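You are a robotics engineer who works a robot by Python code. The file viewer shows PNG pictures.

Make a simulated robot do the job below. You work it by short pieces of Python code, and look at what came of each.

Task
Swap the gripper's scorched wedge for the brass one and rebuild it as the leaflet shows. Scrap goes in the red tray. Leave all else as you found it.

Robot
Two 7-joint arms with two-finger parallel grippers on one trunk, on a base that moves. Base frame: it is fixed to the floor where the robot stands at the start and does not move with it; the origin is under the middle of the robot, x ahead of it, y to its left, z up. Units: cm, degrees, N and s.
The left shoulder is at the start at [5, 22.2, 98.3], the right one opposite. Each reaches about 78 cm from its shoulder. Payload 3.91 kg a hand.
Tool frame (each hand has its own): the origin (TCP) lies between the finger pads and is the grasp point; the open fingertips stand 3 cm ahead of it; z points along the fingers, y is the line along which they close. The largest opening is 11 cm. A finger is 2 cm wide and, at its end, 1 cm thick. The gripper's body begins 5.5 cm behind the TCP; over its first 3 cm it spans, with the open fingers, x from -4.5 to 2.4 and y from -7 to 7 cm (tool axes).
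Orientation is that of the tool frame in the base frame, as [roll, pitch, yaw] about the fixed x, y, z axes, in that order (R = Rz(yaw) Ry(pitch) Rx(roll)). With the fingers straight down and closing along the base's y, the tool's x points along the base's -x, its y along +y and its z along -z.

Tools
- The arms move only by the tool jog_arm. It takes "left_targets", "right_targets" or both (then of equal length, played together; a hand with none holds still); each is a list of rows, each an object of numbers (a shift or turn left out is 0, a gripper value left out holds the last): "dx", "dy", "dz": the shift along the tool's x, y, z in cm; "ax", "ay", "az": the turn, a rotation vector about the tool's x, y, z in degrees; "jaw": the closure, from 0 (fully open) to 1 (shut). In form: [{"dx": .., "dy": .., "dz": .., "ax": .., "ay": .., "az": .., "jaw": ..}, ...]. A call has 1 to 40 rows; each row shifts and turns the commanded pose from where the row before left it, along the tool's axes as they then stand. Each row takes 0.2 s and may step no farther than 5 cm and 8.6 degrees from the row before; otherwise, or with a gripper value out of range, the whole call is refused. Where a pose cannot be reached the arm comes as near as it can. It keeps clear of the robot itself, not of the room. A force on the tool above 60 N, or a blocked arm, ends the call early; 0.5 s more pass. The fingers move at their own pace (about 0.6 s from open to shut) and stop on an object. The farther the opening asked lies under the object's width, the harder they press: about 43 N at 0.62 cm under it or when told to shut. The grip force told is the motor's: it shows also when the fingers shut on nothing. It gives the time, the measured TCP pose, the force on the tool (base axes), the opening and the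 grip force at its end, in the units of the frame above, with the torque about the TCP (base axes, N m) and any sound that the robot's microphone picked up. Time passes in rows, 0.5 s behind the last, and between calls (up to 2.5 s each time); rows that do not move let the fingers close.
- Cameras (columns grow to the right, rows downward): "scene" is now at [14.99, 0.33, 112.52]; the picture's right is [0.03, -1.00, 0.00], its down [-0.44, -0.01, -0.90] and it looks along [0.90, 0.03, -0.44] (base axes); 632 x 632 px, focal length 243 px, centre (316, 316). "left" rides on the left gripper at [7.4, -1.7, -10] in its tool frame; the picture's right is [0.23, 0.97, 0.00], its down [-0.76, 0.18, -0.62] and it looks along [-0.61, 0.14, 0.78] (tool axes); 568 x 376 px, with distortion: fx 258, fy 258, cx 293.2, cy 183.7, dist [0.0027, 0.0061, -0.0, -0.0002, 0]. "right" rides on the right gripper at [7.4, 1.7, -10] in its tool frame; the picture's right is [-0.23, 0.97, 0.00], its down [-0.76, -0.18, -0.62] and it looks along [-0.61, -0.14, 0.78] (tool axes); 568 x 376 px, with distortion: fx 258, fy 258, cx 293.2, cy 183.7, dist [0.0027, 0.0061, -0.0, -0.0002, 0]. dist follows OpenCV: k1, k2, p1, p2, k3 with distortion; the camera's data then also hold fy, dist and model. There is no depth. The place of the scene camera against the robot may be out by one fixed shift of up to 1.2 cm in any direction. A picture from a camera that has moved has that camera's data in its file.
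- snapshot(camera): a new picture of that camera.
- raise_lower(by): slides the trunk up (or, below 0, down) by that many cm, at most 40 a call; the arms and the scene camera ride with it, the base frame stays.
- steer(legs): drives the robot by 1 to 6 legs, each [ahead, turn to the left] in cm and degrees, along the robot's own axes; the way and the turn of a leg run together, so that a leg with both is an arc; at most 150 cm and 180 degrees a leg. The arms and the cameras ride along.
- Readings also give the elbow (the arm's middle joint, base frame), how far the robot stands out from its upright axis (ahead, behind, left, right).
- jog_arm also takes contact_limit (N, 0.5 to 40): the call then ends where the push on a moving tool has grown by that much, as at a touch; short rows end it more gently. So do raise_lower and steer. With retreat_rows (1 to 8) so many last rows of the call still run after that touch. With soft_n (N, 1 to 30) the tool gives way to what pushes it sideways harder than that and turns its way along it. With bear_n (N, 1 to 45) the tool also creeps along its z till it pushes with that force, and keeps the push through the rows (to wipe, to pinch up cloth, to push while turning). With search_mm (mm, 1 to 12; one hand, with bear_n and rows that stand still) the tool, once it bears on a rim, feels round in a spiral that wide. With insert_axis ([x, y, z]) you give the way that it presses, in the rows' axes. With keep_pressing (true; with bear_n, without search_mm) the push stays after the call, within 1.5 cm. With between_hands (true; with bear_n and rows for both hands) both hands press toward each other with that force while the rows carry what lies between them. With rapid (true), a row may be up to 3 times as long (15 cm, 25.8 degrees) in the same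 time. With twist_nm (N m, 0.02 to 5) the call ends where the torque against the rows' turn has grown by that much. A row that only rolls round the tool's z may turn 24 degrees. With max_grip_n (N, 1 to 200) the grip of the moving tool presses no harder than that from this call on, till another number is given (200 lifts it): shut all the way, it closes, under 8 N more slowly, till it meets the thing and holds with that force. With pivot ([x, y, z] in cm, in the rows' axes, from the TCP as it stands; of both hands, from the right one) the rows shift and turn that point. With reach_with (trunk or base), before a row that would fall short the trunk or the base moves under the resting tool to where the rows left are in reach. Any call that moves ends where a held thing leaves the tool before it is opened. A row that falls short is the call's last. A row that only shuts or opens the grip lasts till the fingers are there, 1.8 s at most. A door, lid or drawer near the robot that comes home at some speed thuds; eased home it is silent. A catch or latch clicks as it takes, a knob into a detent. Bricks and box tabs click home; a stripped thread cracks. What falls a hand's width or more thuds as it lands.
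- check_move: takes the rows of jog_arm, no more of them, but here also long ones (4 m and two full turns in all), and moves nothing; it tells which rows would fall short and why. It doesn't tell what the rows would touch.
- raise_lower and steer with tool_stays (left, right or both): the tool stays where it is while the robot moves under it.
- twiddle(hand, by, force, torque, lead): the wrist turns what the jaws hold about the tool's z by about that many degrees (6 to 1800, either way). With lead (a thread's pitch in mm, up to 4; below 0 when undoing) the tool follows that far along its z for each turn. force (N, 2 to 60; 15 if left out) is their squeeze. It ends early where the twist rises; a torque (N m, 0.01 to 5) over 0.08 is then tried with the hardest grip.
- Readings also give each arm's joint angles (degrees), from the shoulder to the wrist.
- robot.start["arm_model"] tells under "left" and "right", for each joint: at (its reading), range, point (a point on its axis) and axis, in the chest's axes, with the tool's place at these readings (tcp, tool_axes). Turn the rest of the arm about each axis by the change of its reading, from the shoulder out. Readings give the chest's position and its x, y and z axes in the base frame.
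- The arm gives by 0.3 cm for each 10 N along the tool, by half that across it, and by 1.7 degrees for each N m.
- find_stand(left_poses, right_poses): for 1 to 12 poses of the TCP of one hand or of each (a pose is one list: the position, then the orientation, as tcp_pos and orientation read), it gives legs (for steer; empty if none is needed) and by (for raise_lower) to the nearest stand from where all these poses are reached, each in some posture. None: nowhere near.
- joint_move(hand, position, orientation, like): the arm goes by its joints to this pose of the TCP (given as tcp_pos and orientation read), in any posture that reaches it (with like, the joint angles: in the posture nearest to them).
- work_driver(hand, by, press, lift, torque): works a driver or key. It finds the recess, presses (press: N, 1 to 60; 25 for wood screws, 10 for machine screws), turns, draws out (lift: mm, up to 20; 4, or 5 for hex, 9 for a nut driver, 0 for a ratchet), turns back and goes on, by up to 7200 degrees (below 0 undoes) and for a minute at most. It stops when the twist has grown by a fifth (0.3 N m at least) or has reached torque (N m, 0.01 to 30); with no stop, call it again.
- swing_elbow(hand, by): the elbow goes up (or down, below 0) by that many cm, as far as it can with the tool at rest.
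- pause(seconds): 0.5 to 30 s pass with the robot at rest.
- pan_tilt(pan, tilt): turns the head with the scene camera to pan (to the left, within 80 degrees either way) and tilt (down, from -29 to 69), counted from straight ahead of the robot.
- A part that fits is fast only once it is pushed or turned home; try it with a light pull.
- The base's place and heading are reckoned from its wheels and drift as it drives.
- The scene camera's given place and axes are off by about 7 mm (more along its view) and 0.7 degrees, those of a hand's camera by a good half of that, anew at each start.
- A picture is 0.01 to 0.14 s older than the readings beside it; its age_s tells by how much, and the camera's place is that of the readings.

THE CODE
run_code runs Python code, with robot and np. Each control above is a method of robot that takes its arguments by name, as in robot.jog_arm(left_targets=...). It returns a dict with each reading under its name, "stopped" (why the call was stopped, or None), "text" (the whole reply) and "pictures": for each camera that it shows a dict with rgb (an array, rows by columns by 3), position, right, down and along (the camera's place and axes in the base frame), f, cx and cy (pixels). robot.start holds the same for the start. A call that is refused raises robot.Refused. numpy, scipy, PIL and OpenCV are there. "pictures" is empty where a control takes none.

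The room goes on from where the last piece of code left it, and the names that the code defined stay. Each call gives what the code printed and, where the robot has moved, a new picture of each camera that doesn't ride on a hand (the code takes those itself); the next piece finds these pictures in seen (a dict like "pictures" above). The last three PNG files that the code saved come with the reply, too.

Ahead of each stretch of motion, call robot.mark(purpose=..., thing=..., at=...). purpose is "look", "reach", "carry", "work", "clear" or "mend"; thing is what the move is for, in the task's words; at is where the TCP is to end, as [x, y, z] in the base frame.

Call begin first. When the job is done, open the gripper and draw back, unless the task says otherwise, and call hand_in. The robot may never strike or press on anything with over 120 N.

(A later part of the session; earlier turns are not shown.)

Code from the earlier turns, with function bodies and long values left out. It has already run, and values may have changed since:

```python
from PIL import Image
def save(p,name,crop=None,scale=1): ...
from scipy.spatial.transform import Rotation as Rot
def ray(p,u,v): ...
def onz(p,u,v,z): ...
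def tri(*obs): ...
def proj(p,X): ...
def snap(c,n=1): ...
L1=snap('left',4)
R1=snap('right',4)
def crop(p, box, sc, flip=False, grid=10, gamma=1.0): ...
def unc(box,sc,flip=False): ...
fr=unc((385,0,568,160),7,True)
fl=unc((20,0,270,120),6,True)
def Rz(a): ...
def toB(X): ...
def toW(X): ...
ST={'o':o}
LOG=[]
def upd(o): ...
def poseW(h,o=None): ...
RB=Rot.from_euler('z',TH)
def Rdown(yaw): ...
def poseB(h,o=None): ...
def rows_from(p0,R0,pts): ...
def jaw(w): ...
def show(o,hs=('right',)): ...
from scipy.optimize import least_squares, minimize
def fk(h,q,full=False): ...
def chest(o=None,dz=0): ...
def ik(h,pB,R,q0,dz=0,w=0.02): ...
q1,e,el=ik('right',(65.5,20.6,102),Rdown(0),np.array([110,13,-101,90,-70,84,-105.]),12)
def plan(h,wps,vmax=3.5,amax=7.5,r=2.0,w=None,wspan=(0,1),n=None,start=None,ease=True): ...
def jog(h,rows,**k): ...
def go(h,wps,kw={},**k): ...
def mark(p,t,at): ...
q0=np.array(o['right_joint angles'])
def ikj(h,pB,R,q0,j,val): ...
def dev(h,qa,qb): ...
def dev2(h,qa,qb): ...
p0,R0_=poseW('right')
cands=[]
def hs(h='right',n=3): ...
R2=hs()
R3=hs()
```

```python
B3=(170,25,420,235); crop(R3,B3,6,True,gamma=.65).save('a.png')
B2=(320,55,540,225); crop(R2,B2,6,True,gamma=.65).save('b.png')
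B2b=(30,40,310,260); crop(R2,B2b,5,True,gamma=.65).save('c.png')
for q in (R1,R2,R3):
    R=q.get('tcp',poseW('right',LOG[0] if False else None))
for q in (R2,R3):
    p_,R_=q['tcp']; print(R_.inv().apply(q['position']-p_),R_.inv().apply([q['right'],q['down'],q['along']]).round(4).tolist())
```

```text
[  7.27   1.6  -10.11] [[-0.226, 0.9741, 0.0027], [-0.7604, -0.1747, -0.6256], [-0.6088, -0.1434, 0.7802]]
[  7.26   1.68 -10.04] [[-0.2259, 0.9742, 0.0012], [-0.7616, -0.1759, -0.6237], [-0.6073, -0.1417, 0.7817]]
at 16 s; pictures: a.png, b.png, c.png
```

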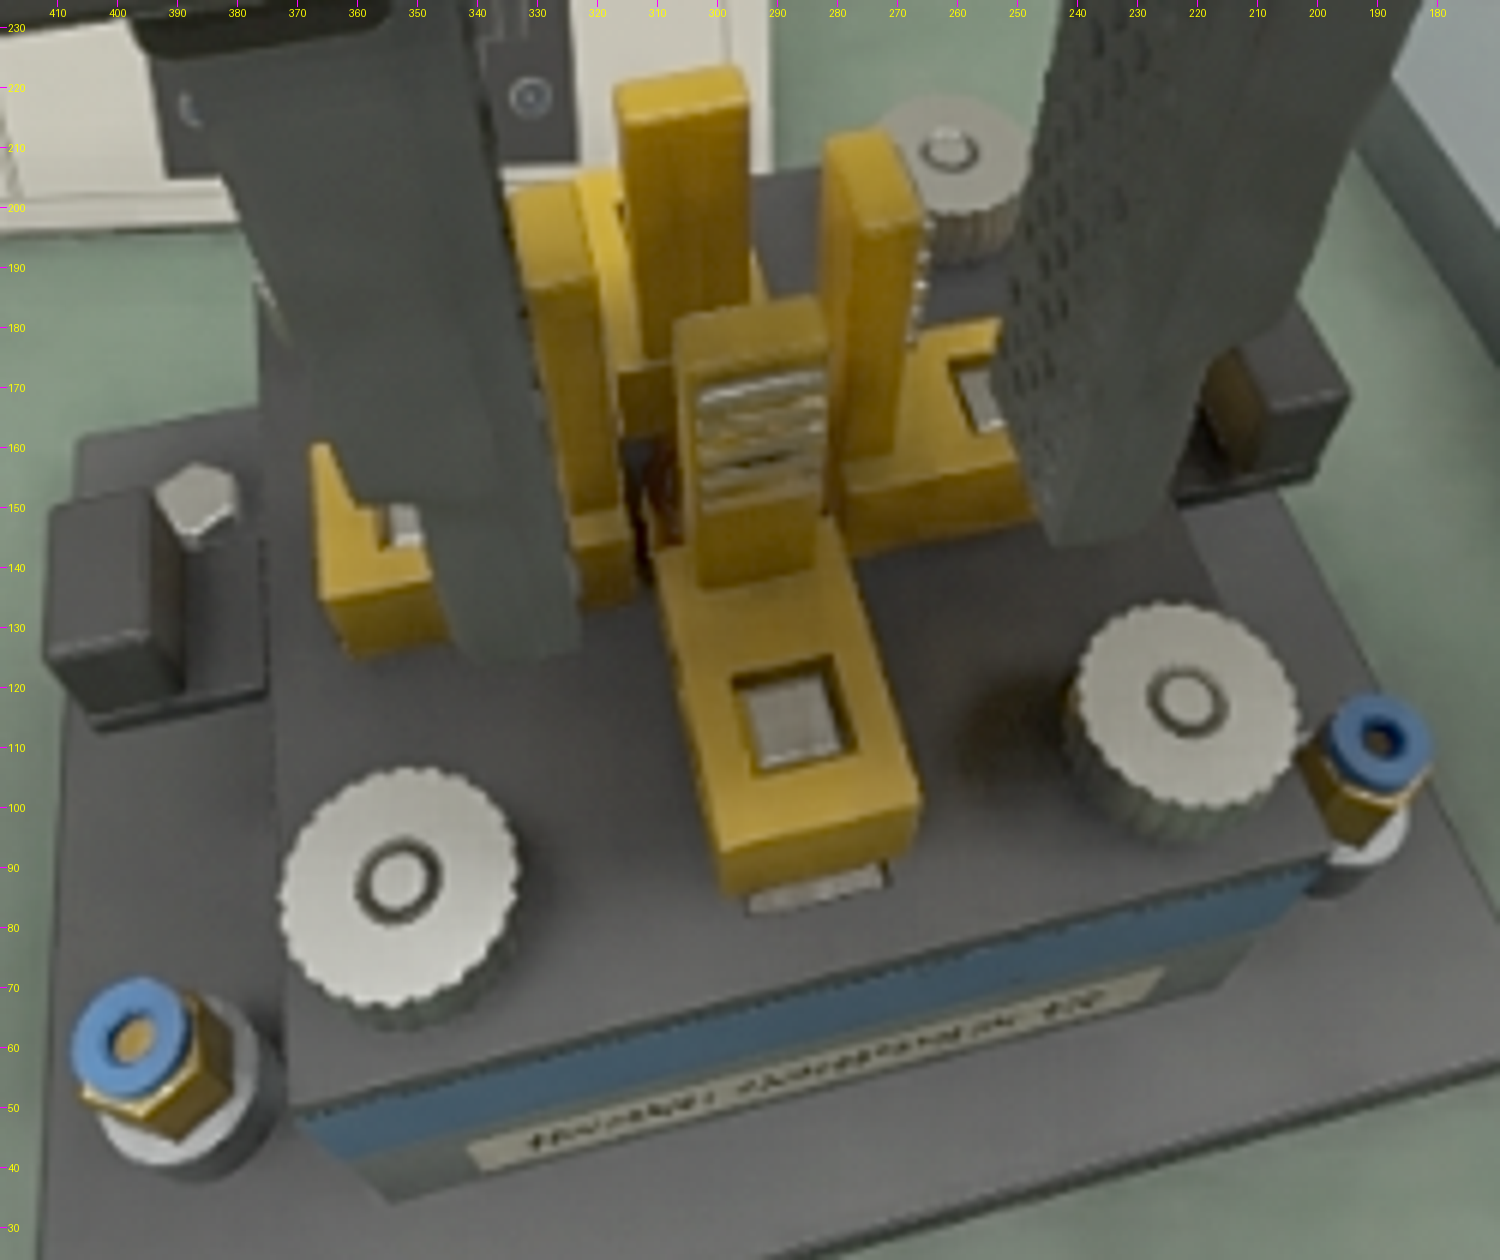

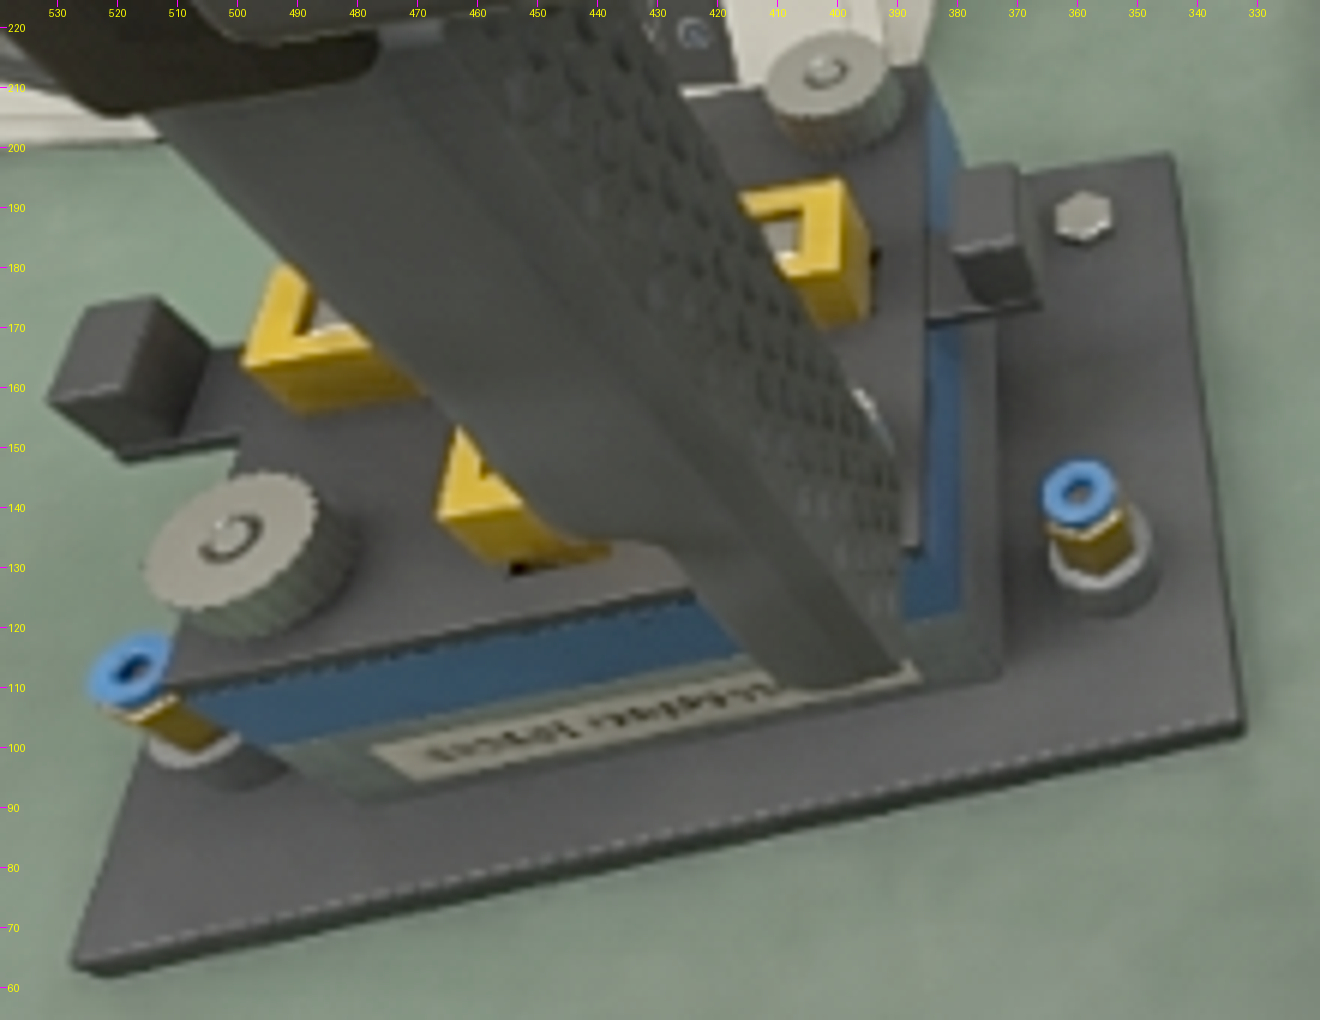

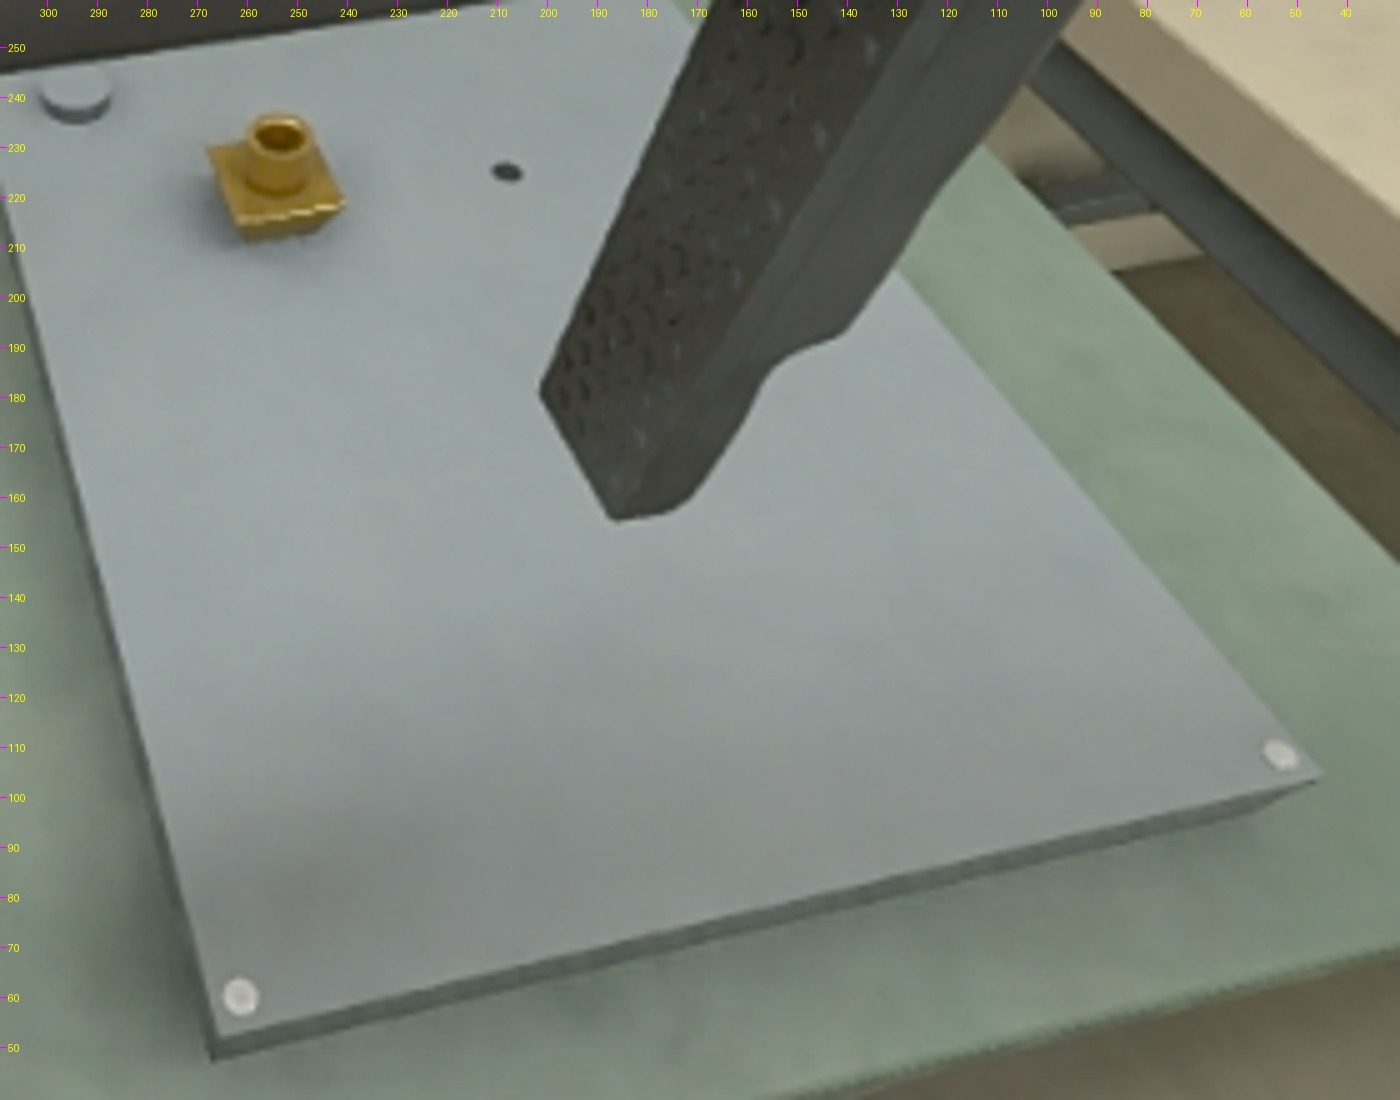

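```python
f3=unc(B3,6,True); f2=unc(B2,6,True); f2b=unc(B2b,5,True); ffull=unc((0,0,568,376),2.5,True)
f1full=lambda X,Y:(568-X/2,376-(Y-752)/2)
R1['tcp']=(np.array([54.99,-29.74,109.37]),Rot.from_euler('xyz',[180,0,156.4],degrees=True)); R1['hand']='right'
OBS=[] # (picture, name, (u,v))
def add(p,f,**k):
    for n,xy in k.items(): OBS.append((p,n,f(*xy)))
add(R1,fr,nFR=(536,783),nBR=(678,203),hF=(173,800),hR=(552,467),hB=(360,289),blueR=(960,757),cFR=(697,897),plFR=(1173,1013))
add(R1,f1full,hole=(631,1175),dotFR=(917,1476),brass=(528,1171))
add(R2,f2,nFL=(231,538),nBR=(825,72),blueR=(1080,492),blueL=(131,671),cFL=(158,687),cFR=(921,546),cBR=(925,66),plFR=(1243,719),boltR=(1083,214))
add(R2,f2b,hole=(507,172),dotFR=(1280,754),dotFL=(240,997),brass=(279,135))
add(R3,f3,nFL=(399,881),nFR=(1187,702),nBR=(950,150),hF=(794,714),blueL=(131,1037),blueR=(1381,741),cFL=(289,1110),cFR=(1332,850))
add(R3,ffull,hole=(1260,369),plFR=(1019,787),brass=(1160,346))
TIPS=[(11.01,-1,1,f2b(612,519)),(11.01,-1,-1,f2b(540,392)),(11.01,1,1,f2(897,668)),(11.01,1,-1,f2(895,462)),(4.22,-1,1,f3(1053,545)),(4.22,-1,-1,f3(992,385)),(4.22,1,1,f3(582,652))]
NOM={'right':(np.array([7.4,1.7,-10.]),np.array([[-0.2285,0.9735,0.],[-0.7609,-0.1786,-0.6238],[-0.6073,-0.1425,0.7816]])),
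     'left':(np.array([7.4,-1.7,-10.]),np.array([[0.2285,0.9735,0.],[-0.7609,0.1786,-0.6238],[-0.6073,0.1425,0.7816]]))}
CAL={'right':np.zeros(6),'left':np.zeros(6)}
def camtool(h,c=None):
    c=CAL[h] if c is None else c
    t,A=NOM[h]; U,_,Vt=np.linalg.svd(A); A=U@Vt
    return t+c[:3],Rot.from_rotvec(np.radians(c[3:6])).apply(A)
def fix(p,c=None,d=None,tool=False):
    t,A=camtool(p['hand'],c); q=dict(p)
    if tool: q['position']=t; q['right'],q['down'],q['along']=A; return q
    P,R=p['tcp']
    if d is not None: P=P+d[:3]; R=Rot.from_rotvec(np.radians(d[3:]))*R
    q['position']=P+R.apply(t); q['right'],q['down'],q['along']=R.apply(A); return q
def bundle(verbose=True):
    pics=[]; [pics.append(p) for p,_,_ in OBS if not any(p is x for x in pics)]
    sym=dict(nFR=(-1,-1,'n'),nFL=(-1,1,'n'),nBR=(1,-1,'n'),nBL=(1,1,'n'),cFR=(-1,-1,'c'),cFL=(-1,1,'c'),cBR=(1,-1,'c'),cBL=(1,1,'c'),hF=(-1,0,'h'),hB=(1,0,'h'),hR=(0,-1,'h'),hL=(0,1,'h'))
    free=sorted({n for _,n,_ in OBS if n not in sym})
    X0=[toB(tri(*[(p,*uv) for p,m,uv in OBS if m==n])[0]) if sum(m==n for _,m,_ in OBS)>1 else toB(onz(*[(p,*uv) for p,m,uv in OBS if m==n][0],82.3)) for n in free]
    x0=np.r_[np.zeros(6),1.0,70.3,20.6,-1,4.8,89.1,6.4,87.4,4,89.2,np.ravel(X0),np.zeros(6*len(pics))]
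    def pts(x):
        g=x[7:16]; dims=dict(n=g[3:5],c=g[5:7],h=g[7:9]); P={}
        for n,(a,b,k) in sym.items(): P[n]=np.r_[g[:2],0]+Rz(np.radians(g[2]))@np.array([a*dims[k][0],b*dims[k][0],dims[k][1]])
        for i,n in enumerate(free): P[n]=x[16+3*i:19+3*i]
        return P
    def f(x):
        P=pts(x); D=x[16+3*len(free):].reshape(-1,6); r=[]
        cams=[fix(p,x[:6],D[i]) for i,p in enumerate(pics)]
        for p,n,uv in OBS:
            i=[k for k,y in enumerate(pics) if y is p][0]; r+=list((proj(cams[i],toW(P[n]))[0]-uv)/.4)
        ct=fix(R3,x[:6],tool=True)
        for w,sy,sx,uv in TIPS: r+=list((proj(ct,[sx*x[6],sy*w/2,3])[0]-uv)/1.0)
        r+=list(x[:3]/.3)+list(x[3:6]/.35)+list((D/[.05,.05,.05,.1,.1,.1]).ravel())
        for i,n in enumerate(free): r.append((P[n][2]-X0[i][2])/5)
        return np.array(r)
    s=least_squares(f,x0); x=s.x; sd=np.sqrt(np.diag(np.linalg.inv(s.jac.T@s.jac)))
    if verbose:
        print('cal',x[:6],'sd',sd[:6],'a',x[6]); print('unit',x[7:16],'sd',sd[7:16]); print('rms',np.sqrt(np.mean(s.fun**2)))
        print('res',[(n,tuple((s.fun[2*i:2*i+2]*.4).round(1))) for i,(p,n,uv) in enumerate(OBS) if np.abs(s.fun[2*i:2*i+2]).max()>2])
        print('tips',s.fun[2*len(OBS):2*len(OBS)+2*len(TIPS)])
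        for n,v in pts(x).items(): print(n,v,end='; ')
    return x,pts(x)
x,PT=bundle(); CAL['right']=x[:6]
```

```text
cal [-0.2   0.29  0.81  0.02 -0.09 -0.26] sd [0.05 0.05 0.06 0.15 0.17 0.15] a 0.9589189963568621
unit [70.17 20.45 -0.73  4.82 88.83  6.5  87.11  4.02 89.13] sd [0.08 0.06 0.19 0.02 0.11 0.02 0.11 0.02 0.12]
rms 0.5690984137009898
res []
tips [-0.53 -0.55  0.22  0.41 -0.17 -0.13 -0.71 -1.68  0.48 -0.48  1.42  0.96 -0.38  1.26]
nFR [65.29 15.69 88.83]; nFL [65.41 25.33 88.83]; nBR [74.92 15.57 88.83]; nBL [75.05 25.21 88.83]; cFR [63.59 14.04 87.11]; cFL [63.75 27.03 87.11]; cBR [76.58 13.87 87.11]; cBL [76.74 26.86 87.11]; hF [66.14 20.5  89.13]; hB [74.19 20.4  89.13]; hR [70.11 16.43 89.13]; hL [70.22 24.47 89.13]; blueL [65.76 29.54 84.69]; blueR [65.53 11.46 84.64]; boltR [75.32 11.22 82.3 ]; brass [77.69 -6.42 85.72]; dotFL [54.06  1.96 82.3 ]; dotFR [ 53.74 -24.98  81.98]; hole [ 77.72 -15.23  82.3 ]; plFR [61.63  9.08 80.56];
at 16 s; pictures: none, as the robot has not moved
```

```python
q3=fix(R3)
for n,xy in dict(fl=(718,848),fr=(921,797),bl=(655,550),br=(835,517),h1=(730,677),h2=(835,655),h3=(858,748),h4=(752,774)).items(): print(n,toB(onz(q3,*f3(*xy),89.13)))
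for n,xy in dict(a=(280,905),b=(520,860),c=(400,768),d=(385,1003)).items(): print(n,toB(onz(q3,*f3(*xy),88.83)))
YAW=-0.75
go('right',[((66.14,20.5,95),YAW),((66.14,20.5,90.6),YAW)],w=3.8,vmax=2,kw=dict(contact_limit=6))
R4=hs(); crop(R4,(170,60,420,260),5,True,gamma=.65).save('a.png')
```

```text
fl [64.83 21.71 89.13]
fr [64.84 19.28 89.13]
bl [68.79 21.63 89.13]
br [68.71 19.23 89.13]
h1 [66.84 21.09 89.13]
h2 [66.81 19.76 89.13]
h3 [65.59 19.82 89.13]
h4 [65.58 21.12 89.13]
a [65.5  26.65 88.83]
b [65.35 23.94 88.83]
c [66.78 25.17 88.83]
d [64.16 25.6  88.83]
t 19.8 stopped: None chest z 110.25 {}
  right [66.33 20.63 90.79] [ 0.1 -0.4 -1.1] F [ 0.06 -0.63  1.6 ] T [-0.04  0.02  0.01] w 3.82 g 0.2 [105.1, 11.3, -109.4, 92.9, -75.7, 73.2, -101.7]
at 20 s; pictures: scene, a.png
```

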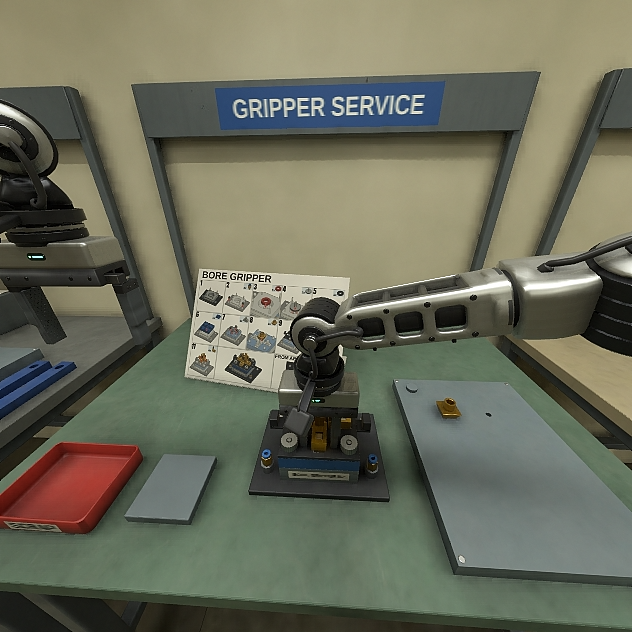

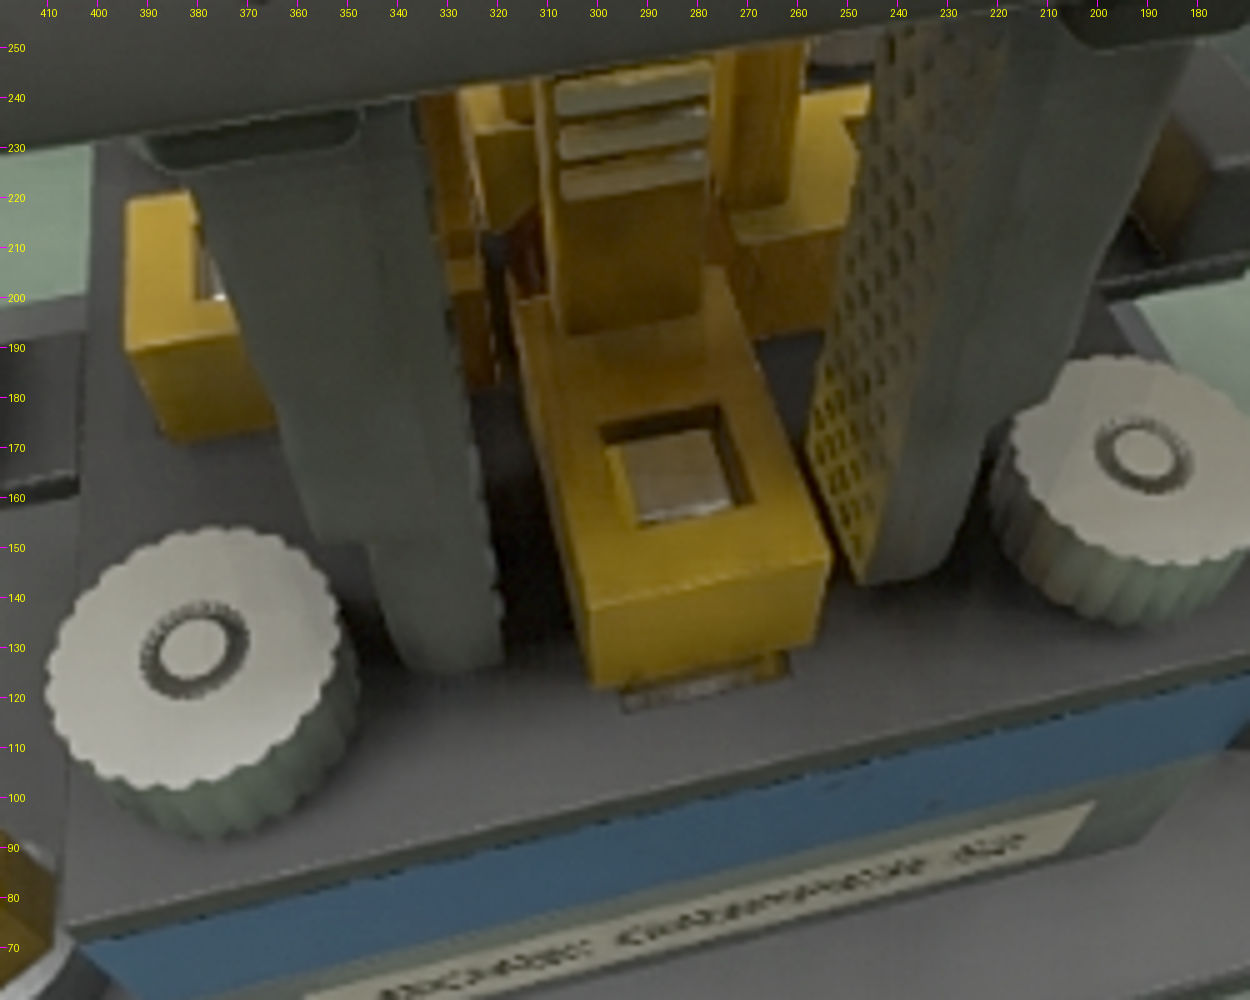

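```python
f4=unc((170,60,420,260),5,True); q4=fix(R4)
for n,xy in dict(fl=(588,603),fr=(831,558),bl=(513,305),br=(725,268),h1=(600,428),h2=(720,405),h3=(753,503),h4=(637,526)).items(): print(n,toB(onz(q4,*f4(*xy),89.13)))
print(toB(onz(q4,*f4(194,649),88.83)),toB(onz(q4,*f4(1143,455),88.83)))
add(R4,f4,nFL=(194,649),nFR=(1143,455),hF=(676,463),cFL=(65,925))
TIPS+= [(3.82,-1,1,f4(861,585)),(3.82,-1,-1,f4(807,440)),(3.82,1,1,f4(504,664))]
x,PT=bundle(); print(); print(x[-24:].reshape(-1,6))
p_,R_=R4['tcp']; print(R_.inv().apply(R4['position']-p_),R_.inv().apply([R4['right'],R4['down'],R4['along']]).round(4).tolist())
```

```text
fl [65.11 21.73 89.13]
fr [65.01 19.33 89.13]
bl [69.04 21.71 89.13]
br [69.01 19.22 89.13]
h1 [67.1  21.15 89.13]
h2 [67.08 19.84 89.13]
h3 [65.81 19.88 89.13]
h4 [65.83 21.07 89.13]
[65.71 25.44 88.83] [65.57 15.62 88.83]
cal [-0.16  0.28  0.85 -0.07 -0.31 -0.2 ] sd [0.05 0.04 0.06 0.13 0.15 0.14] a 0.9691823808615132
unit [70.27 20.46 -0.85  4.82 88.92  6.48 87.21  4.03 89.23] sd [0.07 0.04 0.17 0.02 0.08 0.02 0.09 0.02 0.1 ]
rms 0.6524507889025988
res []
tips [-0.86 -0.48  0.16  0.71 -0.15 -0.53 -0.7  -1.74  0.26 -0.55  1.4   1.14 -0.46  1.02  0.5  -0.12  0.74 -0.65 -0.5   0.96]
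nFR [65.37 15.71 88.92]; nFL [65.52 25.36 88.92]; nBR [75.02 15.57 88.92]; nBL [75.16 25.22 88.92]; cFR [63.69 14.08 87.21]; cFL [63.88 27.04 87.21]; cBR [76.65 13.88 87.21]; cBL [76.85 26.85 87.21]; hF [66.24 20.52 89.23]; hB [74.29 20.4  89.23]; hR [70.21 16.44 89.23]; hL [70.33 24.49 89.23]; blueL [65.88 29.54 84.82]; blueR [65.64 11.5  84.71]; boltR [75.52 11.26 82.3 ]; brass [77.75 -6.39 85.8 ]; dotFL [54.16  2.02 82.3 ]; dotFR [ 53.81 -24.9   81.92]; hole [ 77.78 -15.18  82.36]; plFR [61.76  9.13 80.61]; 
[[-0.02  0.03 -0.    0.1   0.03 -0.01]
 [ 0.06 -0.04  0.06 -0.11 -0.11 -0.09]
 [ 0.06 -0.01  0.02  0.04  0.01  0.01]
 [-0.1   0.02 -0.08 -0.03  0.03  0.07]]
[ 7.37  1.67 -9.87] [[-0.2255, 0.9743, -0.0002], [-0.762, -0.1765, -0.6231], [-0.6071, -0.1403, 0.7821]]
at 20 s; pictures: none, as the robot has not moved
```

```python
def mount(p):
    P,R=p['tcp']; return R.inv().apply(p['position']-P),R.inv().apply([p['right'],p['down'],p['along']])
ms=[mount(p) for p in (R1,R2,R3,R4)]
print(np.array([m[0] for m in ms])); print(np.mean([m[1] for m in ms],0).round(4).tolist())
def orth(A): U,_,Vt=np.linalg.svd(A); return U@Vt
Ar=orth(np.array([[-0.2270,0.9739,0.0012],[-0.7613,-0.1766,-0.6239],[-0.6074,-0.1425,0.7815]]))
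NOM['right']=(np.array([7.33,1.69,-10.]),Ar)
NOM['left']=(np.array([7.33,-1.69,-10.]),Ar*np.array([[-1,1,-1],[1,-1,1],[1,-1,1]]))
def tcp_from(p):
    t,A=NOM[p['hand']]; W=orth(np.array([p['right'],p['down'],p['along']])); R=Rot.from_matrix(W.T@A)
    return p['position']-R.apply(t),R
def fmt(P,R): return toB(P),(RB.inv()*R*Rdown(0).inv()*RB).as_euler('xyz',degrees=True)
for p in (R1,R2,R3,R4):
    p['raw']=p['tcp']; p['tcp']=tcp_from(p); print(fmt(*p['raw']),fmt(*p['tcp']))
x,PT=bundle(); print(); print(x[-24:].reshape(-1,6))
```

```text
[[  7.36   1.77  -9.91]
 [  7.27   1.6  -10.11]
 [  7.26   1.68 -10.04]
 [  7.37   1.67  -9.87]]
[[-0.2261, 0.9741, 0.0007], [-0.7612, -0.1762, -0.6241], [-0.6078, -0.1416, 0.7813]]
(array([ 62.32,  -5.02, 109.37]), array([0. , 0. , 0.2])) (array([ 62.29,  -4.92, 109.28]), array([ 0.1 , -0.04,  0.2 ]))
(array([ 54.93,   4.9 , 103.91]), array([ 0.3,  0.1, -0. ])) (array([ 55.01,   4.8 , 104.03]), array([0.19, 0.  , 0.06]))
(array([65.84, 20.67, 97.59]), array([-0.3,  0.1, -1.1])) (array([65.91, 20.66, 97.62]), array([-0.29,  0.12, -1.04]))
(array([66.33, 20.63, 90.79]), array([ 0.1, -0.4, -1.1])) (array([66.29, 20.64, 90.65]), array([ 0.19, -0.36, -1.01]))
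cal [-0.14  0.31  0.83 -0.07 -0.11 -0.09] sd [0.05 0.04 0.06 0.13 0.15 0.14] a 0.9672332255385706
unit [70.28 20.46 -0.82  4.83 88.85  6.49 87.16  4.02 89.15] sd [0.07 0.04 0.17 0.02 0.08 0.02 0.09 0.02 0.1 ]
rms 0.5574228192011278
res []
tips [-0.82 -0.52  0.14  0.68 -0.12 -0.5  -0.62 -1.7   0.25 -0.57  1.37  1.14 -0.47  1.03  0.49 -0.14  0.71 -0.65 -0.51  0.97]
nFR [65.38 15.7  88.85]; nFL [65.52 25.35 88.85]; nBR [75.03 15.56 88.85]; nBL [75.17 25.22 88.85]; cFR [63.69 14.06 87.16]; cFL [63.88 27.04 87.16]; cBR [76.68 13.87 87.16]; cBL [76.86 26.86 87.16]; hF [66.26 20.52 89.15]; hB [74.29 20.4  89.15]; hR [70.22 16.44 89.15]; hL [70.33 24.48 89.15]; blueL [65.87 29.54 84.75]; blueR [65.63 11.48 84.69]; boltR [75.47 11.23 82.3 ]; brass [77.73 -6.39 85.78]; dotFL [54.17  1.94 82.3 ]; dotFR [ 53.79 -24.6   82.38]; hole [ 77.75 -15.17  82.37]; plFR [61.73  9.1  80.62]; 
[[-0.   -0.03  0.03 -0.03 -0.02 -0.05]
 [ 0.05  0.03  0.    0.04 -0.07 -0.02]
 [ 0.02  0.02 -0.02  0.03  0.03 -0.01]
 [-0.07 -0.02 -0.   -0.02  0.03  0.05]]
at 20 s; pictures: none, as the robot has not moved
```

```python
CAL['right']=x[:6]
def sync(h,n=1):
    q=snap(h,n); q['hand']=h; q['raw']=poseW(h); q['tcp']=tcp_from(q); q['w']=ST['o'][h+'_grip_width']; ST[h]=q; return q
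def cur(h): return ST[h]['tcp']
def show(o,hs=('right',)):
    extra={k:v for k,v in o.items() if k not in BASEKEYS}
    print('t',o['t'],'stopped:',o['stopped'],extra if extra else '')
    for h in hs:
        q=sync(h); p,d=fmt(*q['tcp']); print(' ',h,p,d,'F',toB(o[h+'_contact_force']),'T',toB(o[h+'_wrist_torque']),'w',o[h+'_grip_width'],'g',o[h+'_grasp_force'],np.round(o[h+'_joint angles']).astype(int))
BASEKEYS=set(robot.start.keys())
def go(h,wps,kw={},pre=[],post=[],**k): return jog(h,pre+plan(h,wps,start=cur(h),**k)+post,**kw)
def rel(h,dB,n=1,j=None):
    d=cur(h)[1].inv().apply(toW(dB))/n
    return [dict(dx=float(d[0]),dy=float(d[1]),dz=float(d[2]),**({} if j is None else {'jaw':j})) for i in range(n)]
def here(h): return fmt(*cur(h))[0]
sync('right'); sync('left')
o=jog('right',rel('right',(0,-0.1,0),1,jaw(3.0))+[dict(jaw=1.0),{},{}],max_grip_n=30)
print(o['text'])
G={}; G['F']=sync('right',3)
```

```text
t 21.0 stopped: None {'left_mean force': [-0.1, -0.29, 0.15], 'right_mean force': [0.95, 1.35, 2.51], "right joints allow a turn about the tool's z of": [300.0, -70.0]}
  right [66.27 20.48 90.66] [ 0.28 -0.3  -1.04] F [0.1  2.01 3.  ] T [-0.03  0.04  0.01] w 2.34 g 28.3 [ 105   12 -109   93  -76   73 -102]
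t: 21.0
left_tcp_pos: [80.6, 19.09, 110.08]
left_orientation: [-179.9, 0.0, 156.5]
left_contact_force: [-0.4, 0.0, -0.5]
left_mean force: [-0.1, -0.29, 0.15]
left_wrist_torque: [0.01, -0.01, 0.04]
left_grip_width: 10.99
left_grasp_force: 0.0
left_joint angles: [127.5, 56.9, -104.2, 96.2, -67.9, 105.2, -140.3]
left_elbow: [66.56, 42.99, 120.49]
right_tcp_pos: [68.82, -7.86, 90.62]
right_orientation: [179.8, 0.4, 155.1]
right_contact_force: [0.9, 1.8, 3.0]
right_mean force: [0.95, 1.35, 2.51]
right_wrist_torque: [-0.01, 0.05, 0.01]
right_grip_width: 2.34
right_grasp_force: 28.3
right_joint angles: [105.1, 11.5, -109.4, 93.1, -75.8, 73.2, -101.8]
right_elbow: [50.84, -29.08, 117.18]
right joints allow a turn about the tool's z of: [300.0, -70.0]
trunk travel left (down, up): [-34.5, 13.7]
robot x, y, heading: [30.02, 8.41, -23.9]
stands out: [46.7, 29.3, 52.8, 32.4]
chest position: [30.2, 8.51, 110.24]
chest axes: [[0.9167, -0.3996, 0.0002], [0.3996, 0.9167, -0.0002], [-0.0001, 0.0002, 1.0]]
head pan, tilt: [1.7, 26.3]
at 21 s; pictures: scene
```

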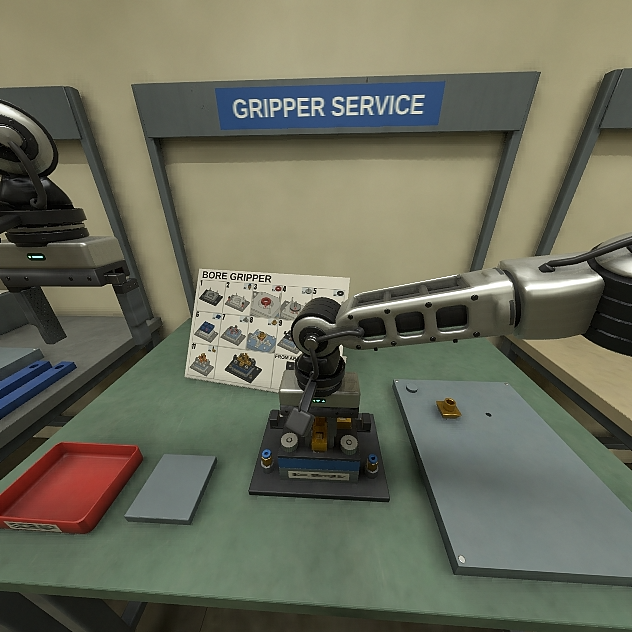

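```python
mark('carry','front yellow finger',(66.27,20.48,93.7))
o=jog('right',rel('right',(0,0,3.0),6),contact_limit=20)
H={}; H['F']=sync('right',3)
Bz=(200,70,390,260)
def pair(a,b,box=Bz,sc=4,name='a.png',gamma=.65):
    A=crop(a,box,sc,True,gamma=gamma);B=crop(b,box,sc,True,gamma=gamma); im=Image.new('RGB',(A.width*2,A.height)); im.paste(A,(0,0)); im.paste(B,(A.width,0)); im.save(name)
pair(G['F'],H['F'],(200,40,390,260))
```

```text
t 22.6 stopped: None {"right joints allow a turn about the tool's z of": [300.0, -70.0]}
  right [66.26 20.38 93.55] [ 0.25 -0.36 -1.07] F [-0.23 -0.21 -2.2 ] T [0.01 0.02 0.01] w 2.34 g 28.4 [ 108   12 -108   93  -73   76 -103]
at 23 s; pictures: scene, a.png
```

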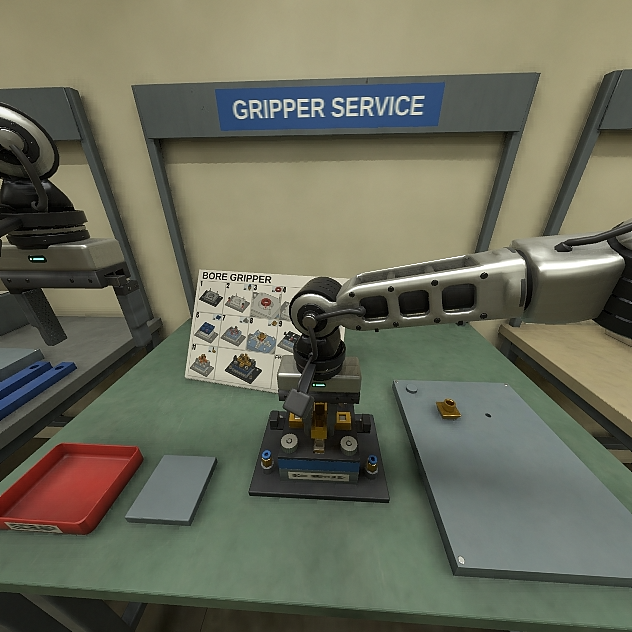

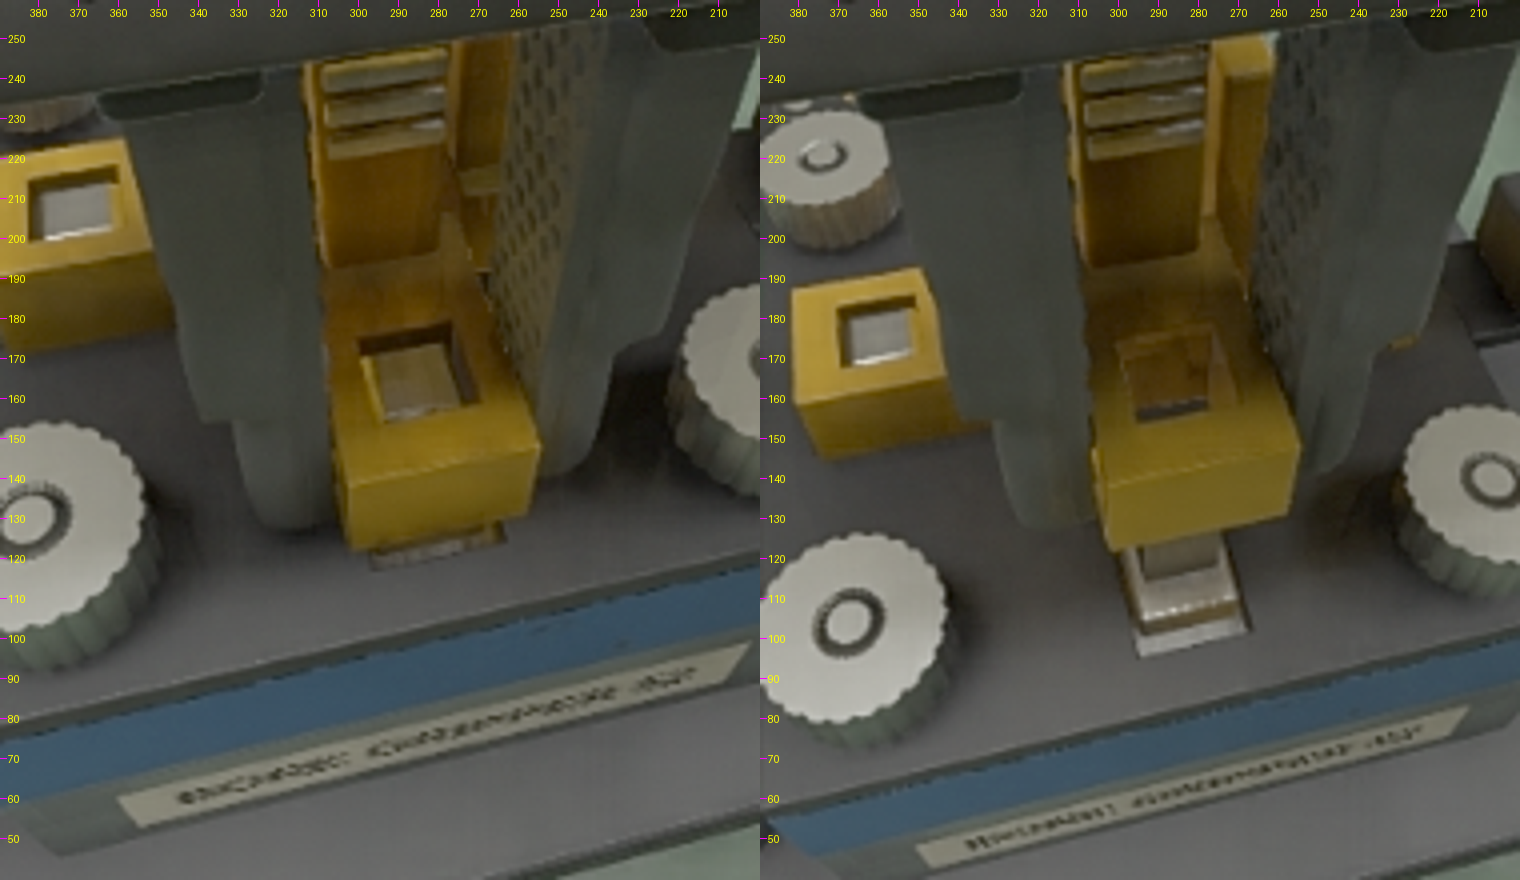

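```python
SP={'F':(57.2,-0.9),'B':(64.2,-0.9),'R':(70.2,-1.0),'L':(70.5,-7.2)}
RG={'F':cur('right')[1]}
mark('carry','front yellow finger',(*SP['F'],85.8))
go('right',[((62.5,18,94.2),-1),((57.2,-0.9,91),-1),((57.2,-0.9,86.7),-1)],r=3)
o=jog('right',rel('right',(0,0,-1.6),10),contact_limit=3)
```

```text
t 25.3 stopped: None {"right joints allow a turn about the tool's z of": [280.0, -60.0]}
  right [57.2  -1.08 86.89] [-0.37  0.1  -1.06] F [ 0.57  0.69 -1.  ] T [-0.    0.01 -0.01] w 2.34 g 29.7 [ 110   56 -123  130  -92   71 -108]
t 27.7 stopped: stopped in row 10 (right hand): the force on the tool changed by as much as was asked; the commanded pose now lies on the row's line, as far along as the tool got {"right joints allow a turn about the tool's z of": [280.0, -60.0], 'stopped in row 10 (right hand)': "the force on the tool changed by as much as was asked; the commanded pose now lies on the row's line, as far along as the tool got"}
  right [57.29 -0.92 85.61] [-0.32  0.23 -1.09] F [-0.4  -0.83 -0.2 ] T [ 0.06  0.02 -0.02] w 2.34 g 28.4 [ 108   56 -124  130  -94   70 -107]
at 28 s; pictures: scene
```

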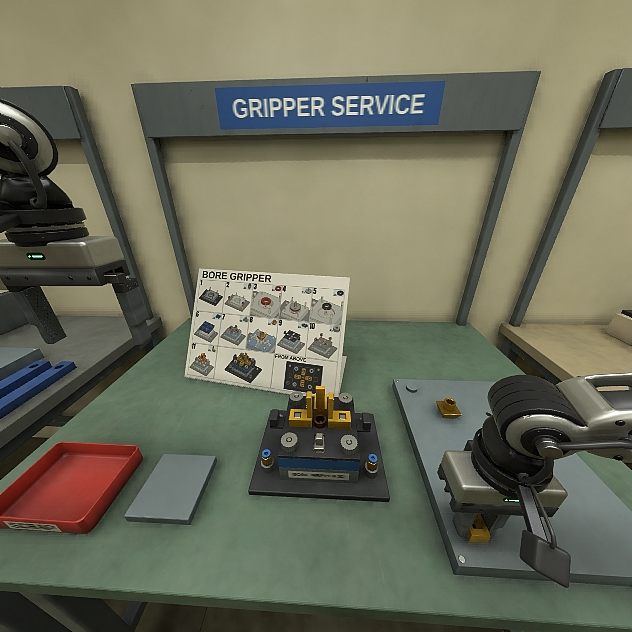

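```python
def show(o,hs=('right',)):
    extra={k:v for k,v in o.items() if k not in BASEKEYS and 'joints allow' not in k and not k.startswith('stopped') and k!='left_mean force'}
    if 'right_mean force' in extra: extra['right_mean force']=toB(extra['right_mean force'])
    print('t',o['t'],'stopped:',(o['stopped'] or '')[:110],extra if extra else '')
    for h in hs:
        q=sync(h); p,d=fmt(*q['tcp']); print(' ',h,p,d,'F',toB(o[h+'_contact_force']),'T',toB(o[h+'_wrist_torque']),'w',o[h+'_grip_width'],'g',o[h+'_grasp_force'],np.round(o[h+'_joint angles']).astype(int))
print('leaflet corner',toB(onz(L1,*fl(790,125),80)))
D={}; D['F']=sync('right',3)
mark('clear','front yellow finger',(57.3,-0.9,93.5))
jog('right',[dict(jaw=jaw(3.8)),{}])
E={}; E['F']=sync('right',3)
mark('reach','rear yellow finger',(74.29,20.40,90.65))
go('right',[((57.3,-0.92,95),-1),((70,15,100),-0.85),((74.29,20.40,99.5),-0.85),((74.29,20.40,93.5),-0.85)],r=2)
R5=sync('right',3); crop(R5,(150,20,440,260),5,True,gamma=.65).save('b.png')
pair(D['F'],E['F'],(200,40,390,260))
```

```text
leaflet corner [82.57 16.21 80.  ]
t 28.2 stopped:  {'right_mean force': array([-0.19, -0.18, -0.14])}
  right [57.27 -0.87 85.61] [-0.22  0.07 -0.7 ] F [-0.33  0.51 -0.5 ] T [-0.05 -0.01  0.  ] w 3.8 g 0.1 [ 108   56 -124  130  -94   70 -107]
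t 31.6 stopped:  
  right [74.01 20.28 93.45] [ 0.19  0.14 -1.31] F [ 0.06 -0.63  1.4 ] T [0.04 0.01 0.  ] w 3.8 g 0.2 [ 105    6 -109   70  -70   79 -119]
at 32 s; pictures: scene, b.png, a.png
```

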